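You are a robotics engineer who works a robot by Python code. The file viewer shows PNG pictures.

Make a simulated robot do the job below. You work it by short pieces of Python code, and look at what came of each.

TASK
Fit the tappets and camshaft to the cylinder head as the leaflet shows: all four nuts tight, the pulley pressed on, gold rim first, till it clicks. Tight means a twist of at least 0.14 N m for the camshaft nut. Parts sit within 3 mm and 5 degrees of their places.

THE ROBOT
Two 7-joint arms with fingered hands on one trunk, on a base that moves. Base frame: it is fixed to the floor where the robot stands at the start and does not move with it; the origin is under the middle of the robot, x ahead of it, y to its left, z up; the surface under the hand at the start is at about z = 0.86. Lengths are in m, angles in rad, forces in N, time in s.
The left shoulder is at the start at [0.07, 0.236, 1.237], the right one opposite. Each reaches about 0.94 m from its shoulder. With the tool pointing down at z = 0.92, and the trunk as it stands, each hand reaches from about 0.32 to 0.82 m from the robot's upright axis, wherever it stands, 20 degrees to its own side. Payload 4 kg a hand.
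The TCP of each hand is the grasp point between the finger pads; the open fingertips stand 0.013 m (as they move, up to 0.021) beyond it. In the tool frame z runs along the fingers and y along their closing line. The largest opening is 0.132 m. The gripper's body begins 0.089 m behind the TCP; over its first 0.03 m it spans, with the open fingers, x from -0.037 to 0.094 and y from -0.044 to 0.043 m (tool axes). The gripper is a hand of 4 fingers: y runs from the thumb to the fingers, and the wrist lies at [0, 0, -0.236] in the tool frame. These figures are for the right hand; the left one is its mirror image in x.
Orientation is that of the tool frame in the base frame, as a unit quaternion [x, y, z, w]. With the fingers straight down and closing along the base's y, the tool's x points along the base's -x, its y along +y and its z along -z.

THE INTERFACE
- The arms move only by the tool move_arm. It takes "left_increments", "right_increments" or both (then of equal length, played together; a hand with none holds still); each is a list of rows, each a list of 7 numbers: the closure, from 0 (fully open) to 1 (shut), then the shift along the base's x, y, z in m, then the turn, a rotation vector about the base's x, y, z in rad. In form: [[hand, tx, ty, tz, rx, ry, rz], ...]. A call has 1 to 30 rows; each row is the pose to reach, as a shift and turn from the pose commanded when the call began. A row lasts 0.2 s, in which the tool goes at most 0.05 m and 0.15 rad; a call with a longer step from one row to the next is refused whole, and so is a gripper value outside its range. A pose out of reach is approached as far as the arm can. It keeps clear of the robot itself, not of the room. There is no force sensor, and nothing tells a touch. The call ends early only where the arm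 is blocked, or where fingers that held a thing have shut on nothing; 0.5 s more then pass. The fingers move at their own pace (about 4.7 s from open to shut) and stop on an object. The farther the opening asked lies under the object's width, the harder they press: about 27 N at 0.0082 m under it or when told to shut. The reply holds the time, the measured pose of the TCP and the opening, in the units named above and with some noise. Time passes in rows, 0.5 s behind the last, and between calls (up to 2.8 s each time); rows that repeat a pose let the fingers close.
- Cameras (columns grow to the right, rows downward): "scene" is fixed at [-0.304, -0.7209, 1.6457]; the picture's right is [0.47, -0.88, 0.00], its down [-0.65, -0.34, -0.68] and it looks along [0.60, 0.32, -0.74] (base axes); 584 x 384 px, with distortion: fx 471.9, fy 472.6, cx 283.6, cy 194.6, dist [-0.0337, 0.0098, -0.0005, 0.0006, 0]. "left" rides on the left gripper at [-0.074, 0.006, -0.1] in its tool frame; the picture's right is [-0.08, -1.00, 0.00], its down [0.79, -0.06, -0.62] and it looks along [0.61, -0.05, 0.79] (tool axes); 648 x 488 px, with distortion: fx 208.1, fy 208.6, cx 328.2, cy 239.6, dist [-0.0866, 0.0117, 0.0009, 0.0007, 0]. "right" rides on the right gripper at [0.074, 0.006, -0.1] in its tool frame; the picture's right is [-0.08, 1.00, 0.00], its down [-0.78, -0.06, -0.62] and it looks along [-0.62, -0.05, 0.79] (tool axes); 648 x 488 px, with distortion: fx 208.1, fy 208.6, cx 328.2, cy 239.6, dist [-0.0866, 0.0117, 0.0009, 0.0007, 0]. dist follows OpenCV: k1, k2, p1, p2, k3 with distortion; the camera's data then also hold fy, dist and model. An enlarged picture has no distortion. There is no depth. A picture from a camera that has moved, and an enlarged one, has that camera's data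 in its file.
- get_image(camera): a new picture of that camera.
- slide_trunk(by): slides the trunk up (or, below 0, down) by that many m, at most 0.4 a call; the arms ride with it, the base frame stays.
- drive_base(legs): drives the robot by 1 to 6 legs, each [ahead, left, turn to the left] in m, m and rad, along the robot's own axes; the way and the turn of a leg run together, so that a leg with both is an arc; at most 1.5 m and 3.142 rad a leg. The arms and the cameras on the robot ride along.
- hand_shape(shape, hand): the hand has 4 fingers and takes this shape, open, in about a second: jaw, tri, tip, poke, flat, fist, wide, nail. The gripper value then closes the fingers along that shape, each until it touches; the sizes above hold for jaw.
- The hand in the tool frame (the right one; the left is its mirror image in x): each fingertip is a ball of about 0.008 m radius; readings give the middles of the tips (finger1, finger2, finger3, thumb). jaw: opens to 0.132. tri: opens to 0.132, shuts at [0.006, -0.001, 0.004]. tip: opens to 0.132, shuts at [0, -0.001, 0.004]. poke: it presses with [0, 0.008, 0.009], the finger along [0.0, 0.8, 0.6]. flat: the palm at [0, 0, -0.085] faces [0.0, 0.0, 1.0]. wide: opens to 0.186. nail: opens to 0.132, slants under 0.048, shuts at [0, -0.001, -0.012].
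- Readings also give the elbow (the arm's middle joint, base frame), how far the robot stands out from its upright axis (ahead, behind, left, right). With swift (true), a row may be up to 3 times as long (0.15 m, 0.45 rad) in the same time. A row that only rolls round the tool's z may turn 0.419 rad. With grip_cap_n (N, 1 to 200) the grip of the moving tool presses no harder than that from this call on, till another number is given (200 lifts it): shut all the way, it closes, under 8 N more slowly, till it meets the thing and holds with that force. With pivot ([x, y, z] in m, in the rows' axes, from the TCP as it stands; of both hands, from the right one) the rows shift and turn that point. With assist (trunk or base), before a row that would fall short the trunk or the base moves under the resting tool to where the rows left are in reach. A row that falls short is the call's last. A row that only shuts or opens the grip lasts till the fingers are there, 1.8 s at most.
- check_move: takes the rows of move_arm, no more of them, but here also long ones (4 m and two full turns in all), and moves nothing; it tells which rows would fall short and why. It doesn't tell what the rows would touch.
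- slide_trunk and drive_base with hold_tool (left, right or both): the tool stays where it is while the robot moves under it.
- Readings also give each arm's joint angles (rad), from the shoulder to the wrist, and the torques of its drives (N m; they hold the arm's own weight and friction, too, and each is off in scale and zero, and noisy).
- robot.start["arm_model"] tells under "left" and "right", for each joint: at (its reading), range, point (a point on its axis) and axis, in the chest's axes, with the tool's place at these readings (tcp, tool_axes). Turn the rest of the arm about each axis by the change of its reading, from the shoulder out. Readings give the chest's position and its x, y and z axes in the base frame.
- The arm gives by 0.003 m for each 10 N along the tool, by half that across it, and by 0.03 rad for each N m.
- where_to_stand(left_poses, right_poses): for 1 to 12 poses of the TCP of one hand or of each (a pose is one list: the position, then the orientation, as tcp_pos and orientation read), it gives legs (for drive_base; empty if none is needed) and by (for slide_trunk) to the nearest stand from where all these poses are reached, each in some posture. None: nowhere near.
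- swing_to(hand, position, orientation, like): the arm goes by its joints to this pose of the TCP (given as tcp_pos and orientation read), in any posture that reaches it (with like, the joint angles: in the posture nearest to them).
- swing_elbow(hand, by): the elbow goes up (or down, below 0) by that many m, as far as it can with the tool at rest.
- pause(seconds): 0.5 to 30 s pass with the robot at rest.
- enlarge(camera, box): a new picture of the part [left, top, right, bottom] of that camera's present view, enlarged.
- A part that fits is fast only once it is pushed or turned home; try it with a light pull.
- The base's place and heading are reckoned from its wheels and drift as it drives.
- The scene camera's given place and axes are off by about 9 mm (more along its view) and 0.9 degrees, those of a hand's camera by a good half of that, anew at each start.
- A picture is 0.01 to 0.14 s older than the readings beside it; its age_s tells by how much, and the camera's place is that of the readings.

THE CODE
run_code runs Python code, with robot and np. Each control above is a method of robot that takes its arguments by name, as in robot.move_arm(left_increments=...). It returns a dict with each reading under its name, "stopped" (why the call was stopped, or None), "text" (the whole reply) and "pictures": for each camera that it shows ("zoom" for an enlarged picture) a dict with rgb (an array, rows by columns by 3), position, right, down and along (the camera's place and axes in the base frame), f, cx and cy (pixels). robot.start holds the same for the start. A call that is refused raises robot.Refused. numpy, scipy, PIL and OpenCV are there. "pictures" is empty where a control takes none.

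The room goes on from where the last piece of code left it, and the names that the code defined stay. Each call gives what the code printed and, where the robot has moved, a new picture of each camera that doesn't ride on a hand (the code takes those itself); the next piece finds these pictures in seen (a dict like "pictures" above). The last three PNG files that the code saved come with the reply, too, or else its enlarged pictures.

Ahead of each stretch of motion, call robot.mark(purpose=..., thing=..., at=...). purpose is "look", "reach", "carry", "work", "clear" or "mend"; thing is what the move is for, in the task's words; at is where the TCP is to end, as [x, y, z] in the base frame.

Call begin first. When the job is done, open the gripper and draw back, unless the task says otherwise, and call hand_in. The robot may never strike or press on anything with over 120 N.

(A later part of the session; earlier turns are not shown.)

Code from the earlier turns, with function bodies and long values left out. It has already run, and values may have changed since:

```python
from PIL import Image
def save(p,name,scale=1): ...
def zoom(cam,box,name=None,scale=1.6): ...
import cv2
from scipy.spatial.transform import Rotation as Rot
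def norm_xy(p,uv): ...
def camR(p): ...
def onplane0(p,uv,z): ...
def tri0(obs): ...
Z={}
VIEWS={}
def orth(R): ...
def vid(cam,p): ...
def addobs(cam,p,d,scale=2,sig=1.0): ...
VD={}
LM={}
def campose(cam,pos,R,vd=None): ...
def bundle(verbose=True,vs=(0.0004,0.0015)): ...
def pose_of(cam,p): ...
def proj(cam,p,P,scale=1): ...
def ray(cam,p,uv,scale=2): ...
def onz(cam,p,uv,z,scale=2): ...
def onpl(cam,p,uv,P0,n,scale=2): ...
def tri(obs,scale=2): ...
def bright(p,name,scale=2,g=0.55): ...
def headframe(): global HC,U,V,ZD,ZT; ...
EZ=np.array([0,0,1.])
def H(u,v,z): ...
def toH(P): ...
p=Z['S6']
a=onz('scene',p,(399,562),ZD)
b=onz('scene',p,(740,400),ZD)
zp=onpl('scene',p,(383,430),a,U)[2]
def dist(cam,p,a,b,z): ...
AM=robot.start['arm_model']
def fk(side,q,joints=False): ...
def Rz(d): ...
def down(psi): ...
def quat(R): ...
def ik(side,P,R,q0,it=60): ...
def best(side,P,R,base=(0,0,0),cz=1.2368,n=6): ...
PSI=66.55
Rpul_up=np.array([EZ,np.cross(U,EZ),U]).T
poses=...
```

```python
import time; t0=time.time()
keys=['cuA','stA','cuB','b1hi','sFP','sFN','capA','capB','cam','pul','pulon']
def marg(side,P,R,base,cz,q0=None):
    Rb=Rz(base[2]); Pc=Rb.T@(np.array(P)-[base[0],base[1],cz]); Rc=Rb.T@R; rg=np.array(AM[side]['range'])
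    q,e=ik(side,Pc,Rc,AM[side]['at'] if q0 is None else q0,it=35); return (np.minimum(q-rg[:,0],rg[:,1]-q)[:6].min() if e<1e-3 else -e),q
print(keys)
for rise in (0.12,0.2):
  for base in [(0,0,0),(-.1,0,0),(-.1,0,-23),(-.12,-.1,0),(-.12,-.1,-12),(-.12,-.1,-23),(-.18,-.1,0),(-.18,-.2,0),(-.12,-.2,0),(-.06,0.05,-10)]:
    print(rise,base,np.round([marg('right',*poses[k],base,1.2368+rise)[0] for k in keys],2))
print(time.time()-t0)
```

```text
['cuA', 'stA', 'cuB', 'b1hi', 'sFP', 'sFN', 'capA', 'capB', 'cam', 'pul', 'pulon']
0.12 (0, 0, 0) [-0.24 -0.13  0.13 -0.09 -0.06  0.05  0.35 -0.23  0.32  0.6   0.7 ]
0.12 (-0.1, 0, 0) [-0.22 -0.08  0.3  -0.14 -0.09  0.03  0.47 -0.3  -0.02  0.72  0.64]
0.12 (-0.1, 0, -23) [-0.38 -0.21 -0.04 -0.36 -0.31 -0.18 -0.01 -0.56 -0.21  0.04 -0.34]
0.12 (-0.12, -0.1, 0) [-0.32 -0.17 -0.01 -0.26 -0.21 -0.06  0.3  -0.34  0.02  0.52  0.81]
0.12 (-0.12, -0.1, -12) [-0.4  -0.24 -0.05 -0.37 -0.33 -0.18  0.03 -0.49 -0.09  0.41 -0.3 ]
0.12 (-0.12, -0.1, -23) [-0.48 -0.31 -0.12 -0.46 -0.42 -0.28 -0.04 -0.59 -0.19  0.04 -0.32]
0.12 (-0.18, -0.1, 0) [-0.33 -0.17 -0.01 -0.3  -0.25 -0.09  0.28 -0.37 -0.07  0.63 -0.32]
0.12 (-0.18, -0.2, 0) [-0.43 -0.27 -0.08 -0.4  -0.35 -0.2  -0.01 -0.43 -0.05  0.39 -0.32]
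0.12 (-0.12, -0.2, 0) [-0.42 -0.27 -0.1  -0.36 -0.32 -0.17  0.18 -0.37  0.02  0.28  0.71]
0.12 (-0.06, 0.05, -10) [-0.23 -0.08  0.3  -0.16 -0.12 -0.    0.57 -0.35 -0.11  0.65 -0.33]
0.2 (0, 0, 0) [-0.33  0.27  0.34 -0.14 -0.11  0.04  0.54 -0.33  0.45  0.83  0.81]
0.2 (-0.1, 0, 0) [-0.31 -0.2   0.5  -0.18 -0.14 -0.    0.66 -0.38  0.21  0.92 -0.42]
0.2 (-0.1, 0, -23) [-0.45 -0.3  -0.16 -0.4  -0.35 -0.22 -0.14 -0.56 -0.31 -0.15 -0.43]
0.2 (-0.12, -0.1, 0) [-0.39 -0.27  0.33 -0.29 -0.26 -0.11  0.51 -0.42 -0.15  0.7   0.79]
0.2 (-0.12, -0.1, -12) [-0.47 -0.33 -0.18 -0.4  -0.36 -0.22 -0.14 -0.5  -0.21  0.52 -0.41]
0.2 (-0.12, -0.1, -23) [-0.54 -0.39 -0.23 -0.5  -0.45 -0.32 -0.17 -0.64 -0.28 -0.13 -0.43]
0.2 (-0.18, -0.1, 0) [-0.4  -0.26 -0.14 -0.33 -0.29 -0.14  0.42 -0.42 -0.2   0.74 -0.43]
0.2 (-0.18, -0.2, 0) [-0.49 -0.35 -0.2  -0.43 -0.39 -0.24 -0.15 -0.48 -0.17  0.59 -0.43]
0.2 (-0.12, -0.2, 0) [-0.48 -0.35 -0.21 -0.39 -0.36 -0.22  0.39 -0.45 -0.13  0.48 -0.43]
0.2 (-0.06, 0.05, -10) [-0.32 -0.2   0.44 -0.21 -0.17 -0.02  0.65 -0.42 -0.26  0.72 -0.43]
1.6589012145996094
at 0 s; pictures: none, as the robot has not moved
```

```python
fam={'A':[1.9,0.3,2.0,1.9,1.0,0.1,0.3],'B':[1.0,0.8,-1.0,1.5,-1.0,0.4,0.3],'C':[0.8,0.3,0.3,1.5,0,0.,0]}
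print(keys)
for rise in (0.1,0.2):
  for base in [(0,0,0),(-.1,0,0),(-.1,0,-23),(-.12,-.1,0),(-.12,-.1,-23),(-.05,-.1,-23),(-.05,-.2,-23),(0,0,-23)]:
    for f,q0 in fam.items():
        if f=='C': continue
        print(rise,base,f,np.round([marg('right',*poses[k],base,1.2368+rise,q0)[0] for k in keys],2))
for k in keys: print(k,*marg('right',*poses[k],(0,0,0),1.4368,fam['A']))
```

```text
['cuA', 'stA', 'cuB', 'b1hi', 'sFP', 'sFN', 'capA', 'capB', 'cam', 'pul', 'pulon']
0.1 (0, 0, 0) A [-0.41 -0.13  0.09 -0.26 -0.25 -0.12  0.33  0.07  0.44  0.5   0.19]
0.1 (0, 0, 0) B [ 0.28 -0.01  0.08  0.3   0.29  0.04  0.31  0.23  0.3   0.56  0.44]
0.1 (-0.1, 0, 0) A [-0.36 -0.12  0.25 -0.21 -0.21 -0.1   0.42 -0.28  0.41  0.46 -0.01]
0.1 (-0.1, 0, 0) B [ 0.29  0.22  0.26  0.27  0.27  0.2   0.43 -0.23  0.2   0.67  0.61]
0.1 (-0.1, 0, -23) A [-0.65 -0.36 -0.02 -0.45 -0.44 -0.3   0.11 -0.28  0.18  0.36 -0.37]
code12:21: RuntimeWarning: divide by zero encountered in scalar divide
  dq*=min(1,0.4/np.abs(dq).max()); q=np.clip(q+dq,rg[:,0],rg[:,1])
0.1 (-0.1, 0, -23) B [ 0.28  0.29  0.24  0.07  0.23  0.31  0.23 -0.29  0.34  0.26  0.55]
0.1 (-0.12, -0.1, 0) A [-0.54 -0.31  0.03 -0.29 -0.31 -0.21  0.26 -0.25  0.43  0.44 -0.06]
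0.1 (-0.12, -0.1, 0) B [ 0.29  0.27  0.18  0.27  0.29  0.27  0.26 -0.25  0.2   0.48  0.67]
0.1 (-0.12, -0.1, -23) A [-0.77 -0.55 -0.19 -0.57 -0.56 -0.42 -0.   -0.28  0.23  0.2  -0.34]
0.1 (-0.12, -0.1, -23) B [ 0.03  0.3   0.26 -0.14 -0.04  0.32  0.23 -0.3   0.21  0.24  0.57]
0.1 (-0.05, -0.1, -23) A [-0.72 -0.51 -0.16 -0.58 -0.56 -0.42  0.01 -0.24  0.14  0.29 -0.25]
0.1 (-0.05, -0.1, -23) B [ 0.07  0.3   0.23 -0.04  0.06  0.35  0.21 -0.29  0.24  0.29  0.61]
0.1 (-0.05, -0.2, -23) A [-0.82 -0.65 -0.34 -0.69 -0.67 -0.53 -0.13 -0.26 -0.01  0.11 -0.32]
0.1 (-0.05, -0.2, -23) B [-0.11  0.2   0.21 -0.19 -0.12  0.16  0.18 -0.27  0.25  0.24  0.65]
0.1 (0, 0, -23) A [-0.59 -0.33  0.01 -0.46 -0.44 -0.29  0.23 -0.25  0.38  0.38 -0.23]
0.1 (0, 0, -23) B [ 0.29  0.22  0.2   0.27  0.35  0.32  0.28 -0.27  0.22  0.38  0.59]
0.2 (0, 0, 0) A [-0.56 -0.16  0.29 -0.3  -0.3  -0.14  0.3  -0.2   0.37  0.27  0.08]
0.2 (0, 0, 0) B [ 0.27  0.29  0.34  0.3   0.29  0.16  0.54 -0.14  0.49  0.83  0.73]
0.2 (-0.1, 0, 0) A [-0.38 -0.13  0.2  -0.23 -0.24 -0.11  0.34 -0.29  0.4   0.3  -0.1 ]
0.2 (-0.1, 0, 0) B [ 0.29  0.31  0.5   0.28  0.28  0.23  0.66 -0.22  0.34  0.91  0.63]
0.2 (-0.1, 0, -23) A [-1.04 -0.38 -0.01 -0.51 -0.51 -0.34  0.11 -0.29 -0.14  0.34 -0.38]
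0.2 (-0.1, 0, -23) B [ 0.24  0.29  0.34  0.06  0.22  0.3   0.38 -0.31 -0.07  0.44  0.59]
0.2 (-0.12, -0.1, 0) A [-0.76 -0.33  0.   -0.33 -0.35 -0.24  0.24 -0.27  0.44  0.31 -0.1 ]
0.2 (-0.12, -0.1, 0) B [ 0.27  0.29  0.42  0.26  0.28  0.28  0.5  -0.24  0.35  0.7   0.67]
0.2 (-0.12, -0.1, -23) A [-1.17 -0.8  -0.18 -0.67 -0.68 -0.49 -0.01 -0.29  0.31  0.19 -0.35]
0.2 (-0.12, -0.1, -23) B [ 0.04  0.27  0.31 -0.2  -0.06  0.29  0.34 -0.32  0.32  0.42  0.59]
0.2 (-0.05, -0.1, -23) A [-1.12 -0.8  -0.17 -0.7  -0.67 -0.51  0.   -0.25  0.21  0.26 -0.26]
0.2 (-0.05, -0.1, -23) B [ 0.12  0.26  0.3  -0.05  0.04  0.32  0.38 -0.3   0.3   0.51  0.61]
0.2 (-0.05, -0.2, -23) A [-1.04 -0.96 -0.48 -0.8  -0.76 -0.62 -0.14 -0.24 -0.01  0.07 -0.32]
0.2 (-0.05, -0.2, -23) B [-0.09  0.21  0.27 -0.22 -0.14  0.13  0.31 -0.31  0.3   0.47  0.66]
0.2 (0, 0, -23) A [-1.08 -0.46  0.   -0.55 -0.53 -0.35  0.2  -0.24  0.42  0.32 -0.26]
0.2 (0, 0, -23) B [ 0.25  0.27  0.4   0.25  0.31  0.31  0.5  -0.27  0.31  0.58  0.6 ]
cuA -0.5587022766292811 [ 1.7768 -0.4014  2.5656  2.5133 -0.0509 -0.7133  2.2218]
stA -0.16312770134242216 [ 1.5168 -0.4014  2.5656  2.3213  0.473  -0.7181  1.3297]
cuB 0.2901795400662466 [ 1.1801 -0.0589  2.2755  2.1355  1.1404 -0.7058  0.5573]
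b1hi -0.30023062954860436 [ 2.3236 -0.4014  2.5656  2.2282  0.6937  0.048   1.0285]
sFP -0.29562173516961016 [ 2.3133 -0.4014  2.5656  2.3596  0.6631 -0.0689  2.1258]
sFN -0.1375192990033304 [ 2.2178 -0.4014  2.5656  2.4261  0.6632 -0.1259  1.7528]
capA 0.2971429793982965 [ 1.1523  0.3065  2.2578  1.9009  1.1689 -0.5482  1.3445]
capB -0.20156144360786754 [1.252  0.3121 2.5656 0.248  0.3699 0.9806 2.0564]
cam 0.37445090079221766 [ 1.2982  0.4236  2.1083  1.1893  1.0916 -0.0771  2.0914]
pul 0.27165002962502705 [ 1.1051  0.7106  2.294   1.4893  1.1385 -0.3113  0.8832]
pulon 0.0837584754632168 [2.8833 1.9463 2.348  1.4789 0.2853 1.1883 2.3073]
at 0 s; pictures: none, as the robot has not moved
```

```python
from scipy.spatial.transform import Slerp
CMD={s:[np.array(robot.start[s+'_tcp_pos']),down(0),0.0] for s in ('left','right')}
LAST=robot.start
def clo(w): return float(np.clip(1-w/0.132,0,1))
def row(side,P,R,c):
    P0,R0,_=CMD[side]; return [float(c)]+[float(a) for a in (np.array(P)-P0)]+[float(a) for a in Rot.from_matrix(R@R0.T).as_rotvec()]
def chk(wps,rise=0,side='right'):
    r=robot.check_move(**{side+'_increments':[row(side,np.array(P)-[0,0,rise],R,0.5) for P,R in wps]}); print(r['text'][:900]); return r
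up=lambda P,z:np.array([P[0],P[1],z])
for rise in (0.15,0.2):
    w=[]
    for t,b in (('stB','b3'),('cuB','b4'),('stA','b2'),('cuA','b1')):
        w+=[(up(LM[t],1.05),down(20)),(up(LM[t],.885),down(20)),(up(LM[t],1.08),down(20)),(up(LM[b],1.08),down(PSI)),(up(LM[b],.975),down(PSI)),(up(LM[b],1.08),down(PSI))]
    chk(w,rise)
    w=[(up(LM['b1'],1.08),down(PSI)),([.35,-.65,1.0],down(-35)),([.35,-.65,.895],down(-35)),(H(0,0,.12),down(PSI)),(H(0,0,.03),down(PSI)),(up(LM['capA1'],.87),down(-25)),(H(-.063,0,.12),down(PSI)),(up(LM['capB1'],1),down(-25)),(up(LM['capB1'],.87),down(-25)),(H(.063,0,.12),down(PSI)),(up(LM['pul'],.87),down(66)),(up(LM['pul'],1.0),down(66)),poses['pulpre'],poses['pulon']]
    chk(w,rise)
```

```text
Traceback (most recent call last):
  File "code15", line 15, in <module>
    chk(w,rise)
    ~~~^^^^^^^^
  File "code15", line 9, in chk
    r=robot.check_move(**{side+'_increments':[row(side,np.array(P)-[0,0,rise],R,0.5) for P,R in wps]}); print(r['text'][:900]); return r
Refused: row 23 goes too far
at 0 s; pictures: scene
```

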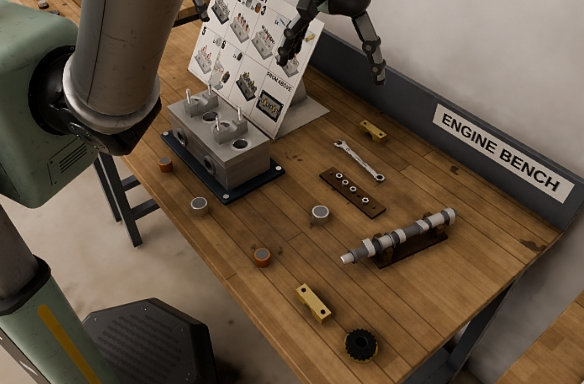

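```python
for rise in (0.15,0.2):
    print('== rise',rise)
    for pair in ((('stB','b3'),('cuB','b4')),(('stB','b3'),('stA','b2'),('cuA','b1'))):
        w=[]
        for t,b in pair:
            w+=[(up(LM[t],1.05),down(20)),(up(LM[t],.885),down(20)),(up(LM[t],1.08),down(20)),(up(LM[b],1.08),down(PSI)),(up(LM[b],.975),down(PSI)),(up(LM[b],1.08),down(PSI))]
        chk(w,rise)
    w=[(up(LM['b1'],1.08),down(PSI)),([.35,-.65,.895],down(-35)),(H(0,0,.03),down(PSI)),(up(LM['capA1'],.87),down(-25)),(H(-.063,0,.12),down(PSI)),(up(LM['capB1'],1),down(-25)),(up(LM['capB1'],.87),down(-25))]
    chk(w,rise)
    w=[(H(.063,0,.12),down(PSI)),(up(LM['pul'],.87),down(66)),(up(LM['pul'],1.0),down(66)),poses['pulpre'],poses['pulon']]
    r=chk(w,rise)
print(r.keys())
```

```text
== rise 0.15
right hand would fall short: row 5, 7, 8, 9, 10 (row 5: joint 1, 2 at its end (1 is at the shoulder); short by 0.025 m and 0.0 rad; another posture of the arm reaches the last pose; with assist the robot looks for a place from which the rows are in reach)
right fingertips at the last pose, as now bent (base frame): [[0.282, -0.24, 0.926], [0.291, -0.219, 0.926], [0.3, -0.198, 0.926], [0.428, -0.278, 0.927]]
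right hand would fall short: row 5, 7, 8, 9, 10, 11, 12, 13, 14, 15, 16, 17, 18 (row 5: joint 1, 2 at its end (1 is at the shoulder); short by 0.025 m and 0.0 rad; the last pose is in reach with the trunk moved by 0.15 m; with assist the robot looks for a place from which the rows are in reach)
right fingertips at the last pose, as now bent (base frame): [[0.364, -0.057, 0.926], [0.373, -0.036, 0.926], [0.382, -0.015, 0.926], [0.509, -0.095, 0.927]]
right hand would fall short: row 1, 2, 3, 4, 6, 7 (row 1: joint 1, 2 at its end (1 is at the shoulder); short by 0.082 m and 0.175 rad; another posture of the arm reaches the last pose; with assist the robot looks for a place from which the rows are in reach)
right fingertips at the last pose, as now bent (base frame): [[0.674, -0.358, 0.716], [0.695, -0.367, 0.716], [0.716, -0.377, 0.716], [0.632, -0.502, 0.717]]
right hand would fall short: row 1, 2, 4, 5 (row 1: joint 1, 2 at its end (1 is at the shoulder); short by 0.048 m and 0.105 rad; another posture of the arm reaches the last pose; with assist the robot looks for a place from which the rows are in reach)
right fingertips at the last pose, as now bent (base frame): [[0.406, -0.329, 0.863], [0.406, -0.329, 0.84], [0.406, -0.329, 0.817], [0.269, -0.27, 0.84]]
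== rise 0.2
right hand would fall short: row 5, 6, 7, 8, 9, 10 (row 5: joint 1, 2 at its end (1 is at the shoulder); short by 0.077 m and 0.0 rad; another posture of the arm reaches the last pose; with assist the robot looks for a place from which the rows are in reach)
right fingertips at the last pose, as now bent (base frame): [[0.282, -0.24, 0.876], [0.291, -0.219, 0.876], [0.3, -0.198, 0.876], [0.428, -0.278, 0.877]]
right hand would fall short: row 5, 6, 7, 8, 9, 10, 11, 12, 13, 14, 15, 16, 17, 18 (row 5: joint 1, 2 at its end (1 is at the shoulder); short by 0.077 m and 0.0 rad; the last pose is in reach with the trunk moved by 0.1 m; with assist the robot looks for a place from which the rows are in reach)
right fingertips at the last pose, as now bent (base frame): [[0.364, -0.057, 0.876], [0.373, -0.036, 0.876], [0.382, -0.015, 0.876], [0.509, -0.095, 0.877]]
right hand would fall short: row 1, 2, 3, 4, 6, 7 (row 1: joint 1, 2 at its end (1 is at the shoulder); short by 0.101 m and 0.209 rad; another posture of the arm reaches the last pose; with assist the robot looks for a place from which the rows are in reach)
right fingertips at the last pose, as now bent (base frame): [[0.674, -0.358, 0.666], [0.695, -0.367, 0.666], [0.716, -0.377, 0.666], [0.632, -0.502, 0.667]]
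right hand would fall short: row 1, 2, 4, 5 (row 1: joint 1, 2 at its end (1 is at the shoulder); short by 0.067 m and 0.14 rad; another posture of the arm reaches the last pose; with assist the robot looks for a place from which the rows are in reach)
right fingertips at the last pose, as now bent (base frame): [[0.406, -0.329, 0.813], [0.406, -0.329, 0.79], [0.406, -0.329, 0.767], [0.269, -0.27, 0.79]]
dict_keys(['stopped', 'text', 'right hand would fall short', 'right fingertips at the last pose, as now bent (base frame)', 'pictures'])
at 0 s; pictures: scene
```

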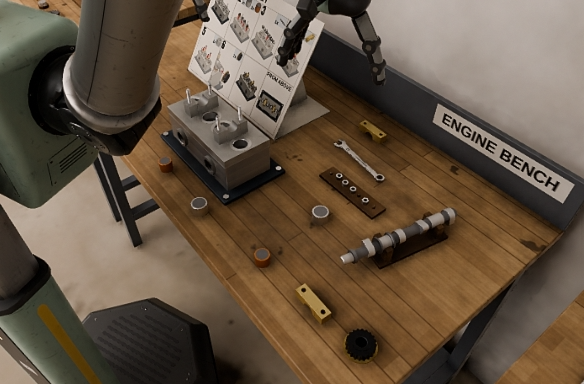

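```python
def manifold(side,P,R,cz,n=60):
    rg=np.array(AM[side]['range']); Pc=np.array(P)-[0.0027,-0.0024,cz]; rs=np.random.RandomState(1); sols=[]
    for k in range(n):
        q=rg[:,0]+(rg[:,1]-rg[:,0])*rs.uniform(.02,.98,7)
        for i in range(40):
            p,r,pts,ax=fk(side,q,True); e=np.r_[Pc-p,0.3*cv2.Rodrigues(R@r.T)[0].ravel()]
            if np.linalg.norm(e)<1e-4: sols.append(q); break
            J=np.vstack([np.cross(ax,p-pts).T,0.3*ax.T]); dq=J.T@np.linalg.solve(J@J.T+1e-4*np.eye(6),e); dq*=min(1,0.4/(1e-9+np.abs(dq).max())); q=np.clip(q+dq,rg[:,0],rg[:,1])
    return np.array(sols)
for k in poses:
    m,q=marg('right',*poses[k],(0,0,0),1.2368+.17,fam['B']); print(k,round(m,2),np.round(q,2),np.round(fk('right',q,True)[2][3]+[0,0,1.407],2))
for k,P in (('stBhi',up(LM['stB'],1.0)),('b4',up(LM['b4'],0.98)),('sFN',up(LM['sFN'],1.05))):
    s=manifold('right',P,down(PSI),1.407,80); s=s[s[:,4]<0.3]; s=s[np.argsort(s[:,1])]
    print(k); print(np.round(s[::max(1,len(s)//14)],2))
```

```text
cuA 0.27 [ 1.25  0.35 -2.01  2.04 -1.2  -0.51  1.14] [ 0.38 -0.33  1.29]
stA 0.19 [ 0.89  0.98 -1.77  2.32 -1.21 -0.79  0.71] [ 0.23 -0.5   1.27]
cuB 0.26 [ 0.22  1.66 -1.33  2.26 -0.54 -0.52 -0.21] [ 0.07 -0.58  1.41]
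stB 0.49 [ 0.65  1.44 -1.3   1.87 -0.98 -0.28 -0.19] [ 0.12 -0.57  1.35]
b1 0.29 [ 1.53  0.34 -1.97  1.81 -1.17 -0.13  0.29] [ 0.4  -0.32  1.38]
b1hi 0.3 [ 1.85  0.35 -2.    1.97 -1.16  0.12  0.43] [ 0.39 -0.33  1.49]
b4 0.22 [ 1.4   0.98 -1.88  2.2  -1.25 -0.33  0.01] [ 0.28 -0.51  1.36]
b4hi 0.13 [ 1.85  1.   -2.02  2.38 -1.32 -0.04  0.19] [ 0.28 -0.51  1.45]
sFN 0.11 [ 1.81  0.83 -2.02  2.4  -1.27 -0.08  1.52] [ 0.32 -0.47  1.46]
sFP 0.29 [ 1.82  0.43 -2.    2.14 -1.18  0.03  1.67] [ 0.39 -0.35  1.48]
capA 0.46 [ 0.08  1.8  -1.37  2.05 -0.28 -0.23  0.55] [ 0.07 -0.58  1.46]
capB -0.05 [ 1.25  0.29 -2.57  0.24 -0.6   0.92  1.09] [ 0.38 -0.32  1.28]
cam 0.44 [ 0.57  1.44 -1.11  1.3  -1.03  0.03  0.45] [ 0.12 -0.57  1.35]
pul 0.75 [ 0.08  1.82 -1.54  1.69 -0.11  0.13 -0.01] [ 0.06 -0.58  1.46]
pulon 0.62 [-0.54  1.   -0.05  1.54 -0.74  1.1   1.71] [-0.   -0.53  1.23]
pulpre 0.59 [-0.56  1.09 -0.08  1.41 -0.81  1.27  1.6 ] [ 0.01 -0.54  1.25]
stBhi
[[-0.82  1.5   0.53  2.1  -1.34 -0.19 -0.7 ]
 [-1.15  1.52  0.83  2.1  -1.3  -0.17 -0.7 ]
 [ 1.11  1.61 -1.46  2.11 -1.26 -0.16 -0.69]
 [ 1.79  1.61 -2.12  2.1  -1.29 -0.17 -0.69]
 [ 0.57  1.61 -0.93  2.11 -1.23 -0.15 -0.68]
 [ 2.17  1.63 -2.48  2.1  -1.32 -0.18 -0.7 ]
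 [ 2.27  1.64 -2.57  2.1  -1.33 -0.18 -0.7 ]
 [ 0.06  1.65 -0.47  2.11 -1.18 -0.13 -0.67]
 [-0.38  1.9  -0.24  2.14 -0.88 -0.05 -0.59]
 [-0.5   2.09 -0.28  2.15 -0.64  0.   -0.52]
 [-0.63  2.32 -0.37  2.16 -0.35  0.04 -0.43]
 [-0.76  2.54 -0.47  2.17 -0.05  0.05 -0.34]
 [-0.77  2.57 -0.49  2.17 -0.02  0.05 -0.33]
 [-0.77  2.57 -0.49  2.17 -0.02  0.05 -0.33]]
b4
[[ 1.96  0.73 -2.57  2.27 -0.82 -0.2   0.16]
 [ 1.96  0.73 -2.57  2.27 -0.82 -0.2   0.16]
 [ 1.92  0.77 -2.49  2.27 -0.88 -0.21  0.14]
 [ 1.91  0.78 -2.48  2.27 -0.9  -0.21  0.14]
 [ 1.44  0.99 -1.85  2.25 -1.3  -0.3   0.06]
 [ 1.41  0.99 -1.82  2.25 -1.32 -0.3   0.06]
 [-1.12  2.49  0.48  2.28 -0.72 -0.18  0.18]
 [-1.12  2.5   0.47  2.28 -0.71 -0.18  0.18]
 [-1.09  2.55  0.41  2.28 -0.65 -0.17  0.2 ]
 [-1.08  2.57  0.4   2.28 -0.62 -0.17  0.2 ]
 [-1.08  2.57  0.4   2.28 -0.62 -0.17  0.2 ]
 [-1.08  2.57  0.4   2.28 -0.62 -0.17  0.2 ]
 [-1.08  2.57  0.4   2.28 -0.62 -0.17  0.2 ]
 [-1.08  2.57  0.4   2.28 -0.62 -0.17  0.2 ]
 [-1.08  2.57  0.4   2.28 -0.62 -0.17  0.2 ]
 [-1.08  2.57  0.4   2.28 -0.62 -0.17  0.2 ]
 [-1.08  2.57  0.4   2.28 -0.62 -0.17  0.2 ]]
sFN
[[ 2.2   0.54 -2.57  2.42 -0.77 -0.05  0.42]
 [ 2.2   0.54 -2.57  2.42 -0.77 -0.05  0.42]
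 [ 1.83  0.81 -2.07  2.4  -1.23 -0.1   0.37]
 [ 1.81  0.82 -2.04  2.4  -1.25 -0.1   0.37]
 [ 1.6   0.87 -1.79  2.39 -1.42 -0.13  0.35]
 [ 1.57  0.87 -1.76  2.39 -1.44 -0.13  0.35]
 [ 1.56  0.87 -1.74  2.39 -1.45 -0.13  0.35]
 [-0.98  2.55  0.64  2.41 -0.84 -0.05  0.41]
 [-0.97  2.57  0.62  2.42 -0.82 -0.05  0.41]
 [-0.97  2.57  0.62  2.42 -0.82 -0.05  0.41]
 [-0.97  2.57  0.62  2.42 -0.82 -0.05  0.41]]
at 0 s; pictures: none, as the robot has not moved
```

```python
def plan(side,wps,rad=0.05,v=0.045,w=0.13,acc=0.28,v0=0.15,v1=0.1,start=None):
    """wps: list of (P,R,closure); returns list of (P,R,c), one per row"""
    pts=[tuple(start or CMD[side])]
    for P,R,c in wps: pts.append((np.array(P,float),pts[-1][1] if R is None else R,pts[-1][2] if c is None else c))
    n=len(pts); Ps=np.array([p[0] for p in pts]); sl=Slerp(np.arange(n),Rot.from_matrix([p[1] for p in pts])); cs=np.array([p[2] for p in pts])
    L=np.linalg.norm(np.diff(Ps,axis=0),axis=1)+1e-9
    t=np.linspace(0,n-1,200*(n-1)+1); X=np.array([np.interp(t,np.arange(n),Ps[:,k]) for k in range(3)]).T
    for i in range(1,n-1):
        r_=rad[i-1] if np.ndim(rad) else rad
        a=min(.5,r_/L[i-1]); b=min(.5,r_/L[i])
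        if r_<=0: continue
        m=(t>=i-a)&(t<=i+b); s=((t[m]-(i-a))/(a+b))[:,None]
        A=Ps[i]+(Ps[i-1]-Ps[i])*a; B=Ps[i]+(Ps[i+1]-Ps[i])*b; X[m]=(1-s)**2*A+2*s*(1-s)*Ps[i]+s*s*B
    Rs=sl(t); da=(Rs[1:]*Rs[:-1].inv()).magnitude(); ds=np.maximum(np.linalg.norm(np.diff(X,axis=0),axis=1)/v,da/w)+1e-9
    S=np.r_[0,np.cumsum(ds)]; sp=np.minimum(1,np.minimum(np.sqrt(v0**2+2*acc*S),np.sqrt(v1**2+2*acc*(S[-1]-S))))
    T=np.r_[0,np.cumsum(ds/((sp[1:]+sp[:-1])/2))]; N=max(1,int(np.ceil(T[-1]))); tt=np.clip(np.interp(np.arange(1,N+1)*T[-1]/N,T,t),0,n-1)
    return [(np.array([np.interp(a,t,X[:,k]) for k in range(3)]),sl(a).as_matrix(),float(np.interp(a,np.arange(n),cs))) for a in tt]
HIST=[]
def meas(side,r=None):
    r=r or LAST; return np.array(r[side+'_tcp_pos']),Rot.from_quat(r[side+'_orientation']).as_matrix()
def report(side,r=None):
    r=r or LAST; P,R=meas(side,r)
    print(side,'t',r['clock'],'stopped',r['stopped'],'P',P,'err mm',np.round(1000*(P-CMD[side][0]),1),'rot err',Rot.from_matrix(R@CMD[side][1].T).as_rotvec(),'w',r[side+'_grip_width'])
    print('  tips',r[side+'_fingertips'],'\n  q',r[side+'_joint angles'],'tq',r[side+'_joint torques'],'chest',r['chest position'])
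def play(quiet=False,kw={},**seqs):
    global LAST
    N=max(len(s) for s in seqs.values()); seqs={k:list(s)+[s[-1]]*(N-len(s)) for k,s in seqs.items()}
    for i in range(0,N,30):
        r=robot.move_arm(**{k+'_increments':[row(k,*x) for x in s[i:i+30]] for k,s in seqs.items()},**kw); LAST=r
        for k,s in seqs.items(): CMD[k]=list(s[i:i+30][-1])
        HIST.append(({k:list(v) for k,v in CMD.items()},{k:v for k,v in r.items() if k!='pictures'}))
        if r['stopped'] or 'short' in r['text']: print('!!',r['text']); break
    if not quiet:
        for k in seqs: report(k,r)
    return r
def go(side,wps,kw={},quiet=False,**k):
    s=plan(side,wps,**k); return play(quiet=quiet,kw=kw,**{side:s})
w=[]
for t,b,ps in (('cuA','b1',115),('stA','b2',105)):
    w+=[(up(LM[t],1.08),down(ps)),(up(LM[t],.885),down(ps)),(up(LM[t],1.08),down(ps)),(up(LM[b],1.08),down(PSI)),(up(LM[b],.975),down(PSI)),(up(LM[b],1.08),down(PSI))]
w+=[([.38,.2,1.15],down(PSI)),([.36,.3,1.15],down(PSI))]
r=chk(w,0,'left')
s=plan('left',[(up(LM['cuA'],1.09),down(115),clo(.06)),(up(LM['cuA'],.935),None,clo(.054))])
for x in s: print(np.round(row('left',*x),3))
```

```text
left hand would fall short: row 7, 8, 9, 10 (row 7: the arm would meet the robot's body; short by 0.055 m and 0.122 rad; another posture of the arm reaches the last pose; with assist the robot looks for a place from which the rows are in reach)
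left fingertips at the last pose, as now bent (base frame): [[0.301, 0.351, 1.145], [0.292, 0.33, 1.145], [0.282, 0.309, 1.145], [0.429, 0.271, 1.146]]
[ 0.01  -0.003 -0.001 -0.001  0.     0.     0.037]
[ 0.03  -0.01  -0.003 -0.004  0.     0.     0.109]
[ 0.059 -0.02  -0.006 -0.008  0.     0.     0.216]
[ 0.093 -0.032 -0.009 -0.012  0.     0.     0.343]
[ 0.128 -0.044 -0.013 -0.017  0.     0.     0.471]
[ 0.163 -0.056 -0.016 -0.022  0.     0.     0.599]
[ 0.197 -0.068 -0.02  -0.026  0.     0.     0.727]
[ 0.232 -0.08  -0.023 -0.031  0.     0.     0.854]
[ 0.267 -0.092 -0.026 -0.035  0.     0.     0.982]
[ 0.302 -0.103 -0.03  -0.04   0.     0.     1.11 ]
[ 0.336 -0.115 -0.033 -0.045  0.     0.     1.238]
[ 0.371 -0.127 -0.037 -0.049  0.     0.     1.366]
[ 0.406 -0.139 -0.04  -0.054  0.     0.     1.493]
[ 0.441 -0.149 -0.043 -0.058  0.     0.     1.621]
[ 0.475 -0.158 -0.046 -0.063  0.     0.     1.749]
[ 0.51  -0.166 -0.048 -0.069  0.     0.     1.877]
[ 0.545 -0.172 -0.05  -0.076  0.     0.     2.004]
[ 0.558 -0.187 -0.054 -0.116  0.     0.     2.007]
[ 0.571 -0.187 -0.054 -0.159  0.     0.     2.007]
[ 0.581 -0.187 -0.054 -0.194  0.     0.     2.007]
[ 0.588 -0.187 -0.054 -0.217  0.     0.     2.007]
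[ 0.591 -0.187 -0.054 -0.227  0.     0.     2.007]
at 0 s; pictures: scene
```

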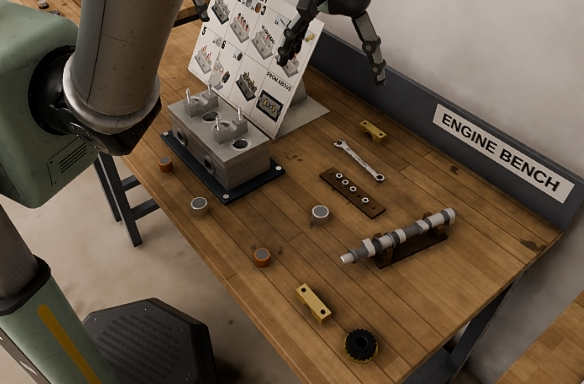

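```python
def chk(wps,rise=0,side='right'):
    r=robot.check_move(**{side+'_increments':[row(side,np.array(P)-[0,0,rise],R,0.5) for P,R in wps]}); print(r['text'].split('\n')[0]); return r
for rise in (0.1,0.15,0.2):
    w=[(up(LM['cuA'],1.08),down(115)),(up(LM['cuA'],.885),down(115)),(up(LM['cuA'],1.02),down(115)),(up(LM['b1'],1.08),down(PSI)),(up(LM['b1'],.975),down(PSI)),(up(LM['b1'],1.08),down(PSI)),(up(LM['stA'],1.03),down(100)),(up(LM['stA'],.885),down(100)),(up(LM['stA'],1.03),down(100)),(up(LM['b3'],1.08),down(PSI)),(up(LM['b2'],.975),down(PSI)),([.38,.2,1.15],down(PSI)),([.36,.3,1.15],down(PSI))]
    r=chk(w,rise,'left')
```

```text
left hand would fall short: row 7, 8, 9, 10 (row 7: joint 2, 5 at its end (1 is at the shoulder); short by 0.048 m and 0.105 rad; another posture of the arm reaches the last pose; with assist the robot looks for a place from which the rows are in reach)
left hand would fall short: row 7, 8, 9, 10 (row 7: joint 2, 5 at its end (1 is at the shoulder); short by 0.051 m and 0.122 rad; another posture of the arm reaches the last pose; with assist the robot looks for a place from which the rows are in reach)
left hand would fall short: row 7, 8, 9, 10 (row 7: joint 2, 5 at its end (1 is at the shoulder); short by 0.049 m and 0.105 rad; another posture of the arm reaches the last pose; with assist the robot looks for a place from which the rows are in reach)
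at 0 s; pictures: scene
```

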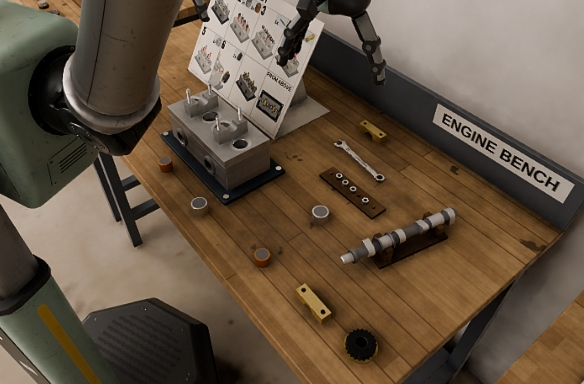

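```python
robot.mark(purpose='reach',thing='steel tappet',at=[0.328,-0.467,0.885])
LAST=robot.slide_trunk(by=0.2,hold_tool='both'); report('left'); report('right')
LAST=robot.hand_shape(shape='tip',hand='right'); print(LAST['text'])
q0=np.array(LAST['right_joint angles']); CH=np.array(LAST['chest position'])
for like in ([0.6,1.5,-1.1,2.0,-1.1,-0.2,0.4],[0.9,1.4,-1.5,2.0,-1.1,-0.2,0.4],[1.1,1.4,-1.7,2.0,-1.1,-0.2,0.4]):
    q1,e=ik('right',up(LM['stB'],1.0)-CH,down(0),like,it=8); print(q1,e)
    for a in np.linspace(0,1,6):
        P,R=fk('right',q0+a*(q1-q0)); print('   ',P+CH,R[:,2])
```

```text
left t 3.6 stopped None P [ 0.4846 -0.0176  1.1605] err mm [ 0.3  0.3 -1.9] rot err [0.002 0.002 0.   ] w 0.1317
  tips [[-0.023, 0.0746, 0.005], [0.0005, 0.0742, 0.0048], [0.023, 0.0745, 0.005], [-0.0001, -0.0755, 0.0039]] 
  q [1.944, 0.12, -1.922, 1.707, -1.222, 0.326, -1.562] tq [28.62, 5.47, 5.61, -3.58, -0.39, 0.17, 0.16] chest [0.0049, -0.0036, 1.437]
right t 3.6 stopped None P [ 0.3061 -0.4689  1.2456] err mm [-0.6  0.8 -1.8] rot err [0.002 0.004 0.   ] w 0.1317
  tips [[0.0232, 0.0741, 0.0052], [0.0, 0.0743, 0.0047], [-0.0228, 0.0736, 0.0045], [0.0, -0.0757, 0.0037]] 
  q [0.393, 2.171, -0.363, 2.309, -1.244, 0.463, 0.588] tq [4.77, 13.66, 6.01, -3.65, 0.01, 0.16, 0.01] chest [0.0049, -0.0036, 1.437]
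clock: 4.5
left_tcp_pos: [0.4845, -0.0174, 1.1625]
left_orientation: [0.0, 1.0, 0.001, 0.0]
left_grip_width: 0.1317
left_shape: jaw
left_fingertips: [[-0.023, 0.0746, 0.005], [0.0005, 0.0742, 0.0048], [0.023, 0.0745, 0.005], [-0.0001, -0.0755, 0.0039]]
left_joint angles: [1.946, 0.12, -1.92, 1.707, -1.222, 0.328, -1.562]
left_joint torques: [28.17, 5.73, 5.66, -3.9, -0.33, 0.07, 0.19]
left_elbow: [0.3964, 0.2479, 1.5559]
right_tcp_pos: [0.3081, -0.4697, 1.2465]
right_orientation: [0.0, 1.0, 0.001, -0.001]
right_grip_width: 0.1318
right_shape: tip
right_fingertips: [[0.0234, 0.1014, -0.0107], [0.0, 0.0743, 0.0047], [-0.0233, 0.1014, -0.011], [-0.0001, -0.0758, 0.0041]]
right_joint angles: [0.394, 2.173, -0.361, 2.309, -1.246, 0.464, 0.586]
right_joint torques: [4.28, 13.29, 5.68, -3.74, 0.11, 0.11, 0.02]
right_elbow: [0.0235, -0.5255, 1.6189]
trunk travel left (down, up): [-0.916, 0.024]
robot x, y, heading: [-0.0021, 0.0011, 0.001]
stands out: [0.586, 0.288, 0.309, 0.614]
chest position: [0.0049, -0.0036, 1.437]
chest axes: [[1.0, 0.0, -0.0026], [0.0, 1.0, 0.0018], [0.0026, -0.0018, 1.0]]
[ 0.6268  1.5783 -1.0758  2.0676 -1.1689 -0.2005  0.4498] 2.884444029575346e-16
    [ 0.3057 -0.4688  1.2509] [ 0.0026 -0.0016 -1.    ]
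    [ 0.3171 -0.4818  1.2059] [ 0.0327  0.0274 -0.9991]
    [ 0.3249 -0.4881  1.1562] [ 0.0447  0.042  -0.9981]
    [ 0.3292 -0.4872  1.1038] [ 0.0404  0.0427 -0.9983]
    [ 0.3301 -0.4796  1.0509] [ 0.0237  0.0291 -0.9993]
    [ 0.328  -0.4667  1.    ] [ 0. -0. -1.]
[ 0.983   1.5775 -1.4299  2.0673 -1.1718 -0.2016  0.449 ] 3.510833468576701e-16
    [ 0.3057 -0.4688  1.2509] [ 0.0026 -0.0016 -1.    ]
    [ 0.3118 -0.4854  1.2042] [ 0.0419  0.0411 -0.9983]
    [ 0.3168 -0.4912  1.1518] [ 0.0563  0.066  -0.9962]
    [ 0.3211 -0.4874  1.0978] [ 0.049   0.0707 -0.9963]
    [ 0.3247 -0.4775  1.0461] [ 0.0269  0.0506 -0.9984]
    [ 0.328  -0.4667  1.    ] [ 0. -0. -1.]
[ 1.1872  1.5774 -1.633   2.0671 -1.1732 -0.2021  0.4485] 1.7554167342883506e-16
    [ 0.3057 -0.4688  1.2509] [ 0.0026 -0.0016 -1.    ]
    [ 0.3089 -0.4871  1.2029] [ 0.0474  0.0498 -0.9976]
    [ 0.3126 -0.4917  1.1486] [ 0.0633  0.0821 -0.9946]
    [ 0.3173 -0.4853  1.0935] [ 0.0543  0.0903 -0.9944]
    [ 0.3225 -0.4742  1.0427] [ 0.0288  0.0658 -0.9974]
    [ 0.328  -0.4667  1.    ] [ 0. -0. -1.]
at 4 s; pictures: scene
```

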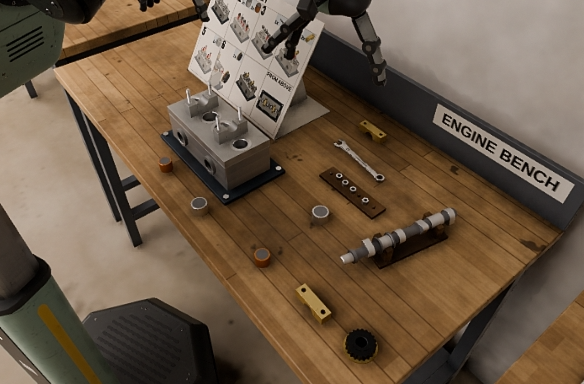

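```python
P=up(LM['stB'],1.0)
LAST=robot.swing_to(hand='right',position=P.tolist(),orientation=quat(down(0)),like=[1.19,1.56,-1.64,2.07,-1.17,-0.2,0.45]); CMD['right']=[P,down(0),0.0]; report('right')
w=[]
for t,b in (('stB','b3'),('cuB','b4')):
    w+=[(up(LM[t],.885),down(0)),(up(LM[t],1.0),down(20)),(up(LM[b],1.07),down(PSI)),(up(LM[b],.975),down(PSI)),(up(LM[b],1.07),down(PSI))]
w+=[(H(-.12,-.1,.05),down(PSI)),(up(LM['stA'],.96),down(40)),(up(LM['stA'],.885),down(40)),(up(LM['stA'],.97),down(40)),(H(-.02,-.1,.04),down(PSI)),(up(LM['b2'],1.0),down(PSI)),(up(LM['cuA'],1.0),down(20)),(up(LM['cuA'],.885),down(20)),(up(LM['b1'],1.0),down(PSI)),(up(LM['b1'],1.08),down(PSI)),([.35,-.65,1.0],down(-35)),([.35,-.65,.895],down(-35))]
chk(w)
chk([([0.40,0.21,1.14],down(90))],0,'left')
p=robot.get_image(camera='right')['pictures']['right']; save(p,'a.png',2)
```

```text
right t 7.2 stopped None P [ 0.3289 -0.4691  0.9987] err mm [ 0.9 -2.4 -1.3] rot err [ 0.004 -0.004  0.002] w 0.1317
  tips [[0.0237, 0.1028, -0.0115], [0.0, 0.0743, 0.0047], [-0.0228, 0.1025, -0.012], [-0.0001, -0.0758, 0.0041]] 
  q [0.887, 1.588, -1.326, 2.072, -1.168, -0.195, 0.443] tq [6.76, 10.81, 6.48, 1.25, 0.2, 0.17, 0.03] chest [0.0042, -0.0029, 1.4343]
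right hand would fall short: row 8, 11, 19, 20 (row 8: joint 3, 4, 5 at its end (1 is at the shoulder); short by 0.204 m and 0.646 rad; another posture of the arm reaches the last pose; with assist the robot looks for a place from which the rows are in reach)
every row is in reach
at 7 s; pictures: scene, a.png
```

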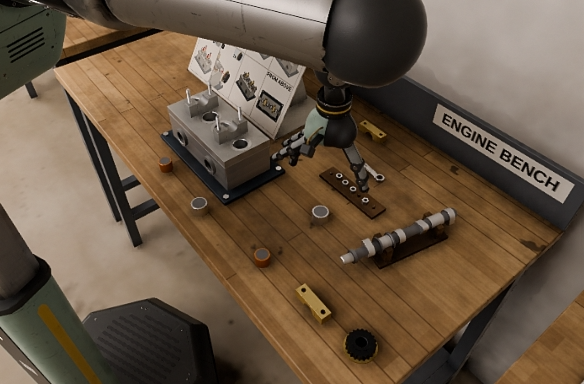

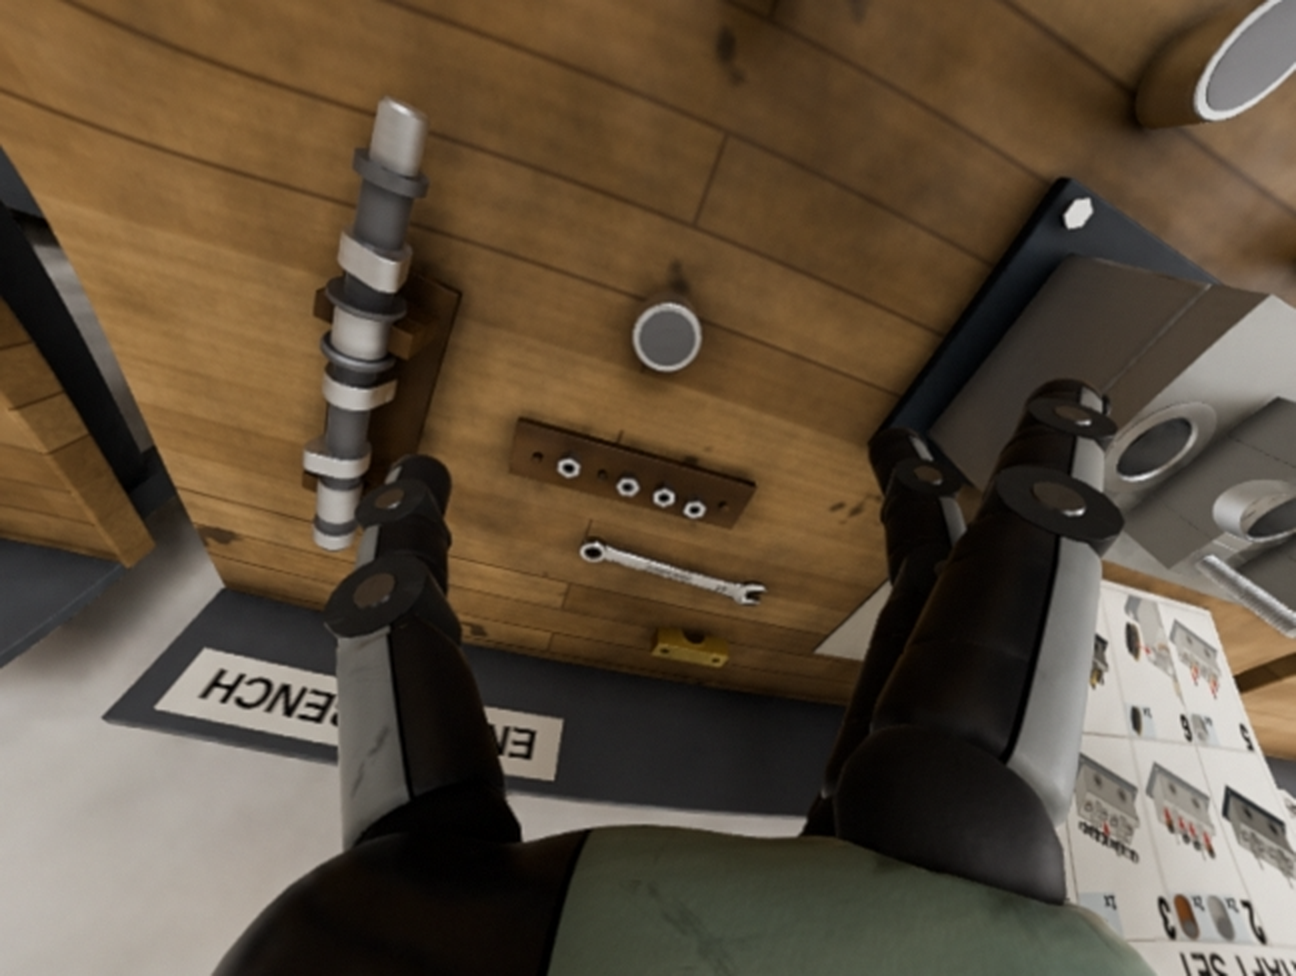

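```python
FULL={}
def full(cam):
    FULL[cam]=robot.get_image(camera=cam)['pictures'][cam]; return FULL[cam]
def zoomat(cam,P,size,name=None,g=1.0,scale=2):
    """zoom about world point P, covering +-size metres"""
    p=FULL[cam]; P=np.array(P,float); pts=[P+size*d for d in np.vstack([camR(p).T[:2],-camR(p).T[:2]])]
    uv=proj(cam,p,pts); c=uv.mean(0); h=np.ptp(uv,axis=0)/2; Hh,W=p['rgb'].shape[:2]
    h=np.maximum(h,[W/14,Hh/14]); box=[max(0,c[0]-h[0]),max(0,c[1]-h[1]),min(W,c[0]+h[0]),min(Hh,c[1]+h[1])]
    z=zoom(cam,np.round(box))
    if name: bright(z,name,scale,g)
    return z
t0=time.time(); p=full('right'); print(p['position'],p['age_s'])
Z['R4']=zoom('right',[250,50,450,345],'a.png',2)
Z['R5']=zoom('right',[500,0,648,260],'b.png',2)
full('scene'); Z['S7']=zoomat('scene',up(LM['stB'],1.04),0.09,'c.png',0.6)
print(time.time()-t0)
```

```text
[ 0.2552 -0.4634  1.0991] 0.038
4.512430906295776
at 7 s; pictures: a.png, b.png, c.png
```

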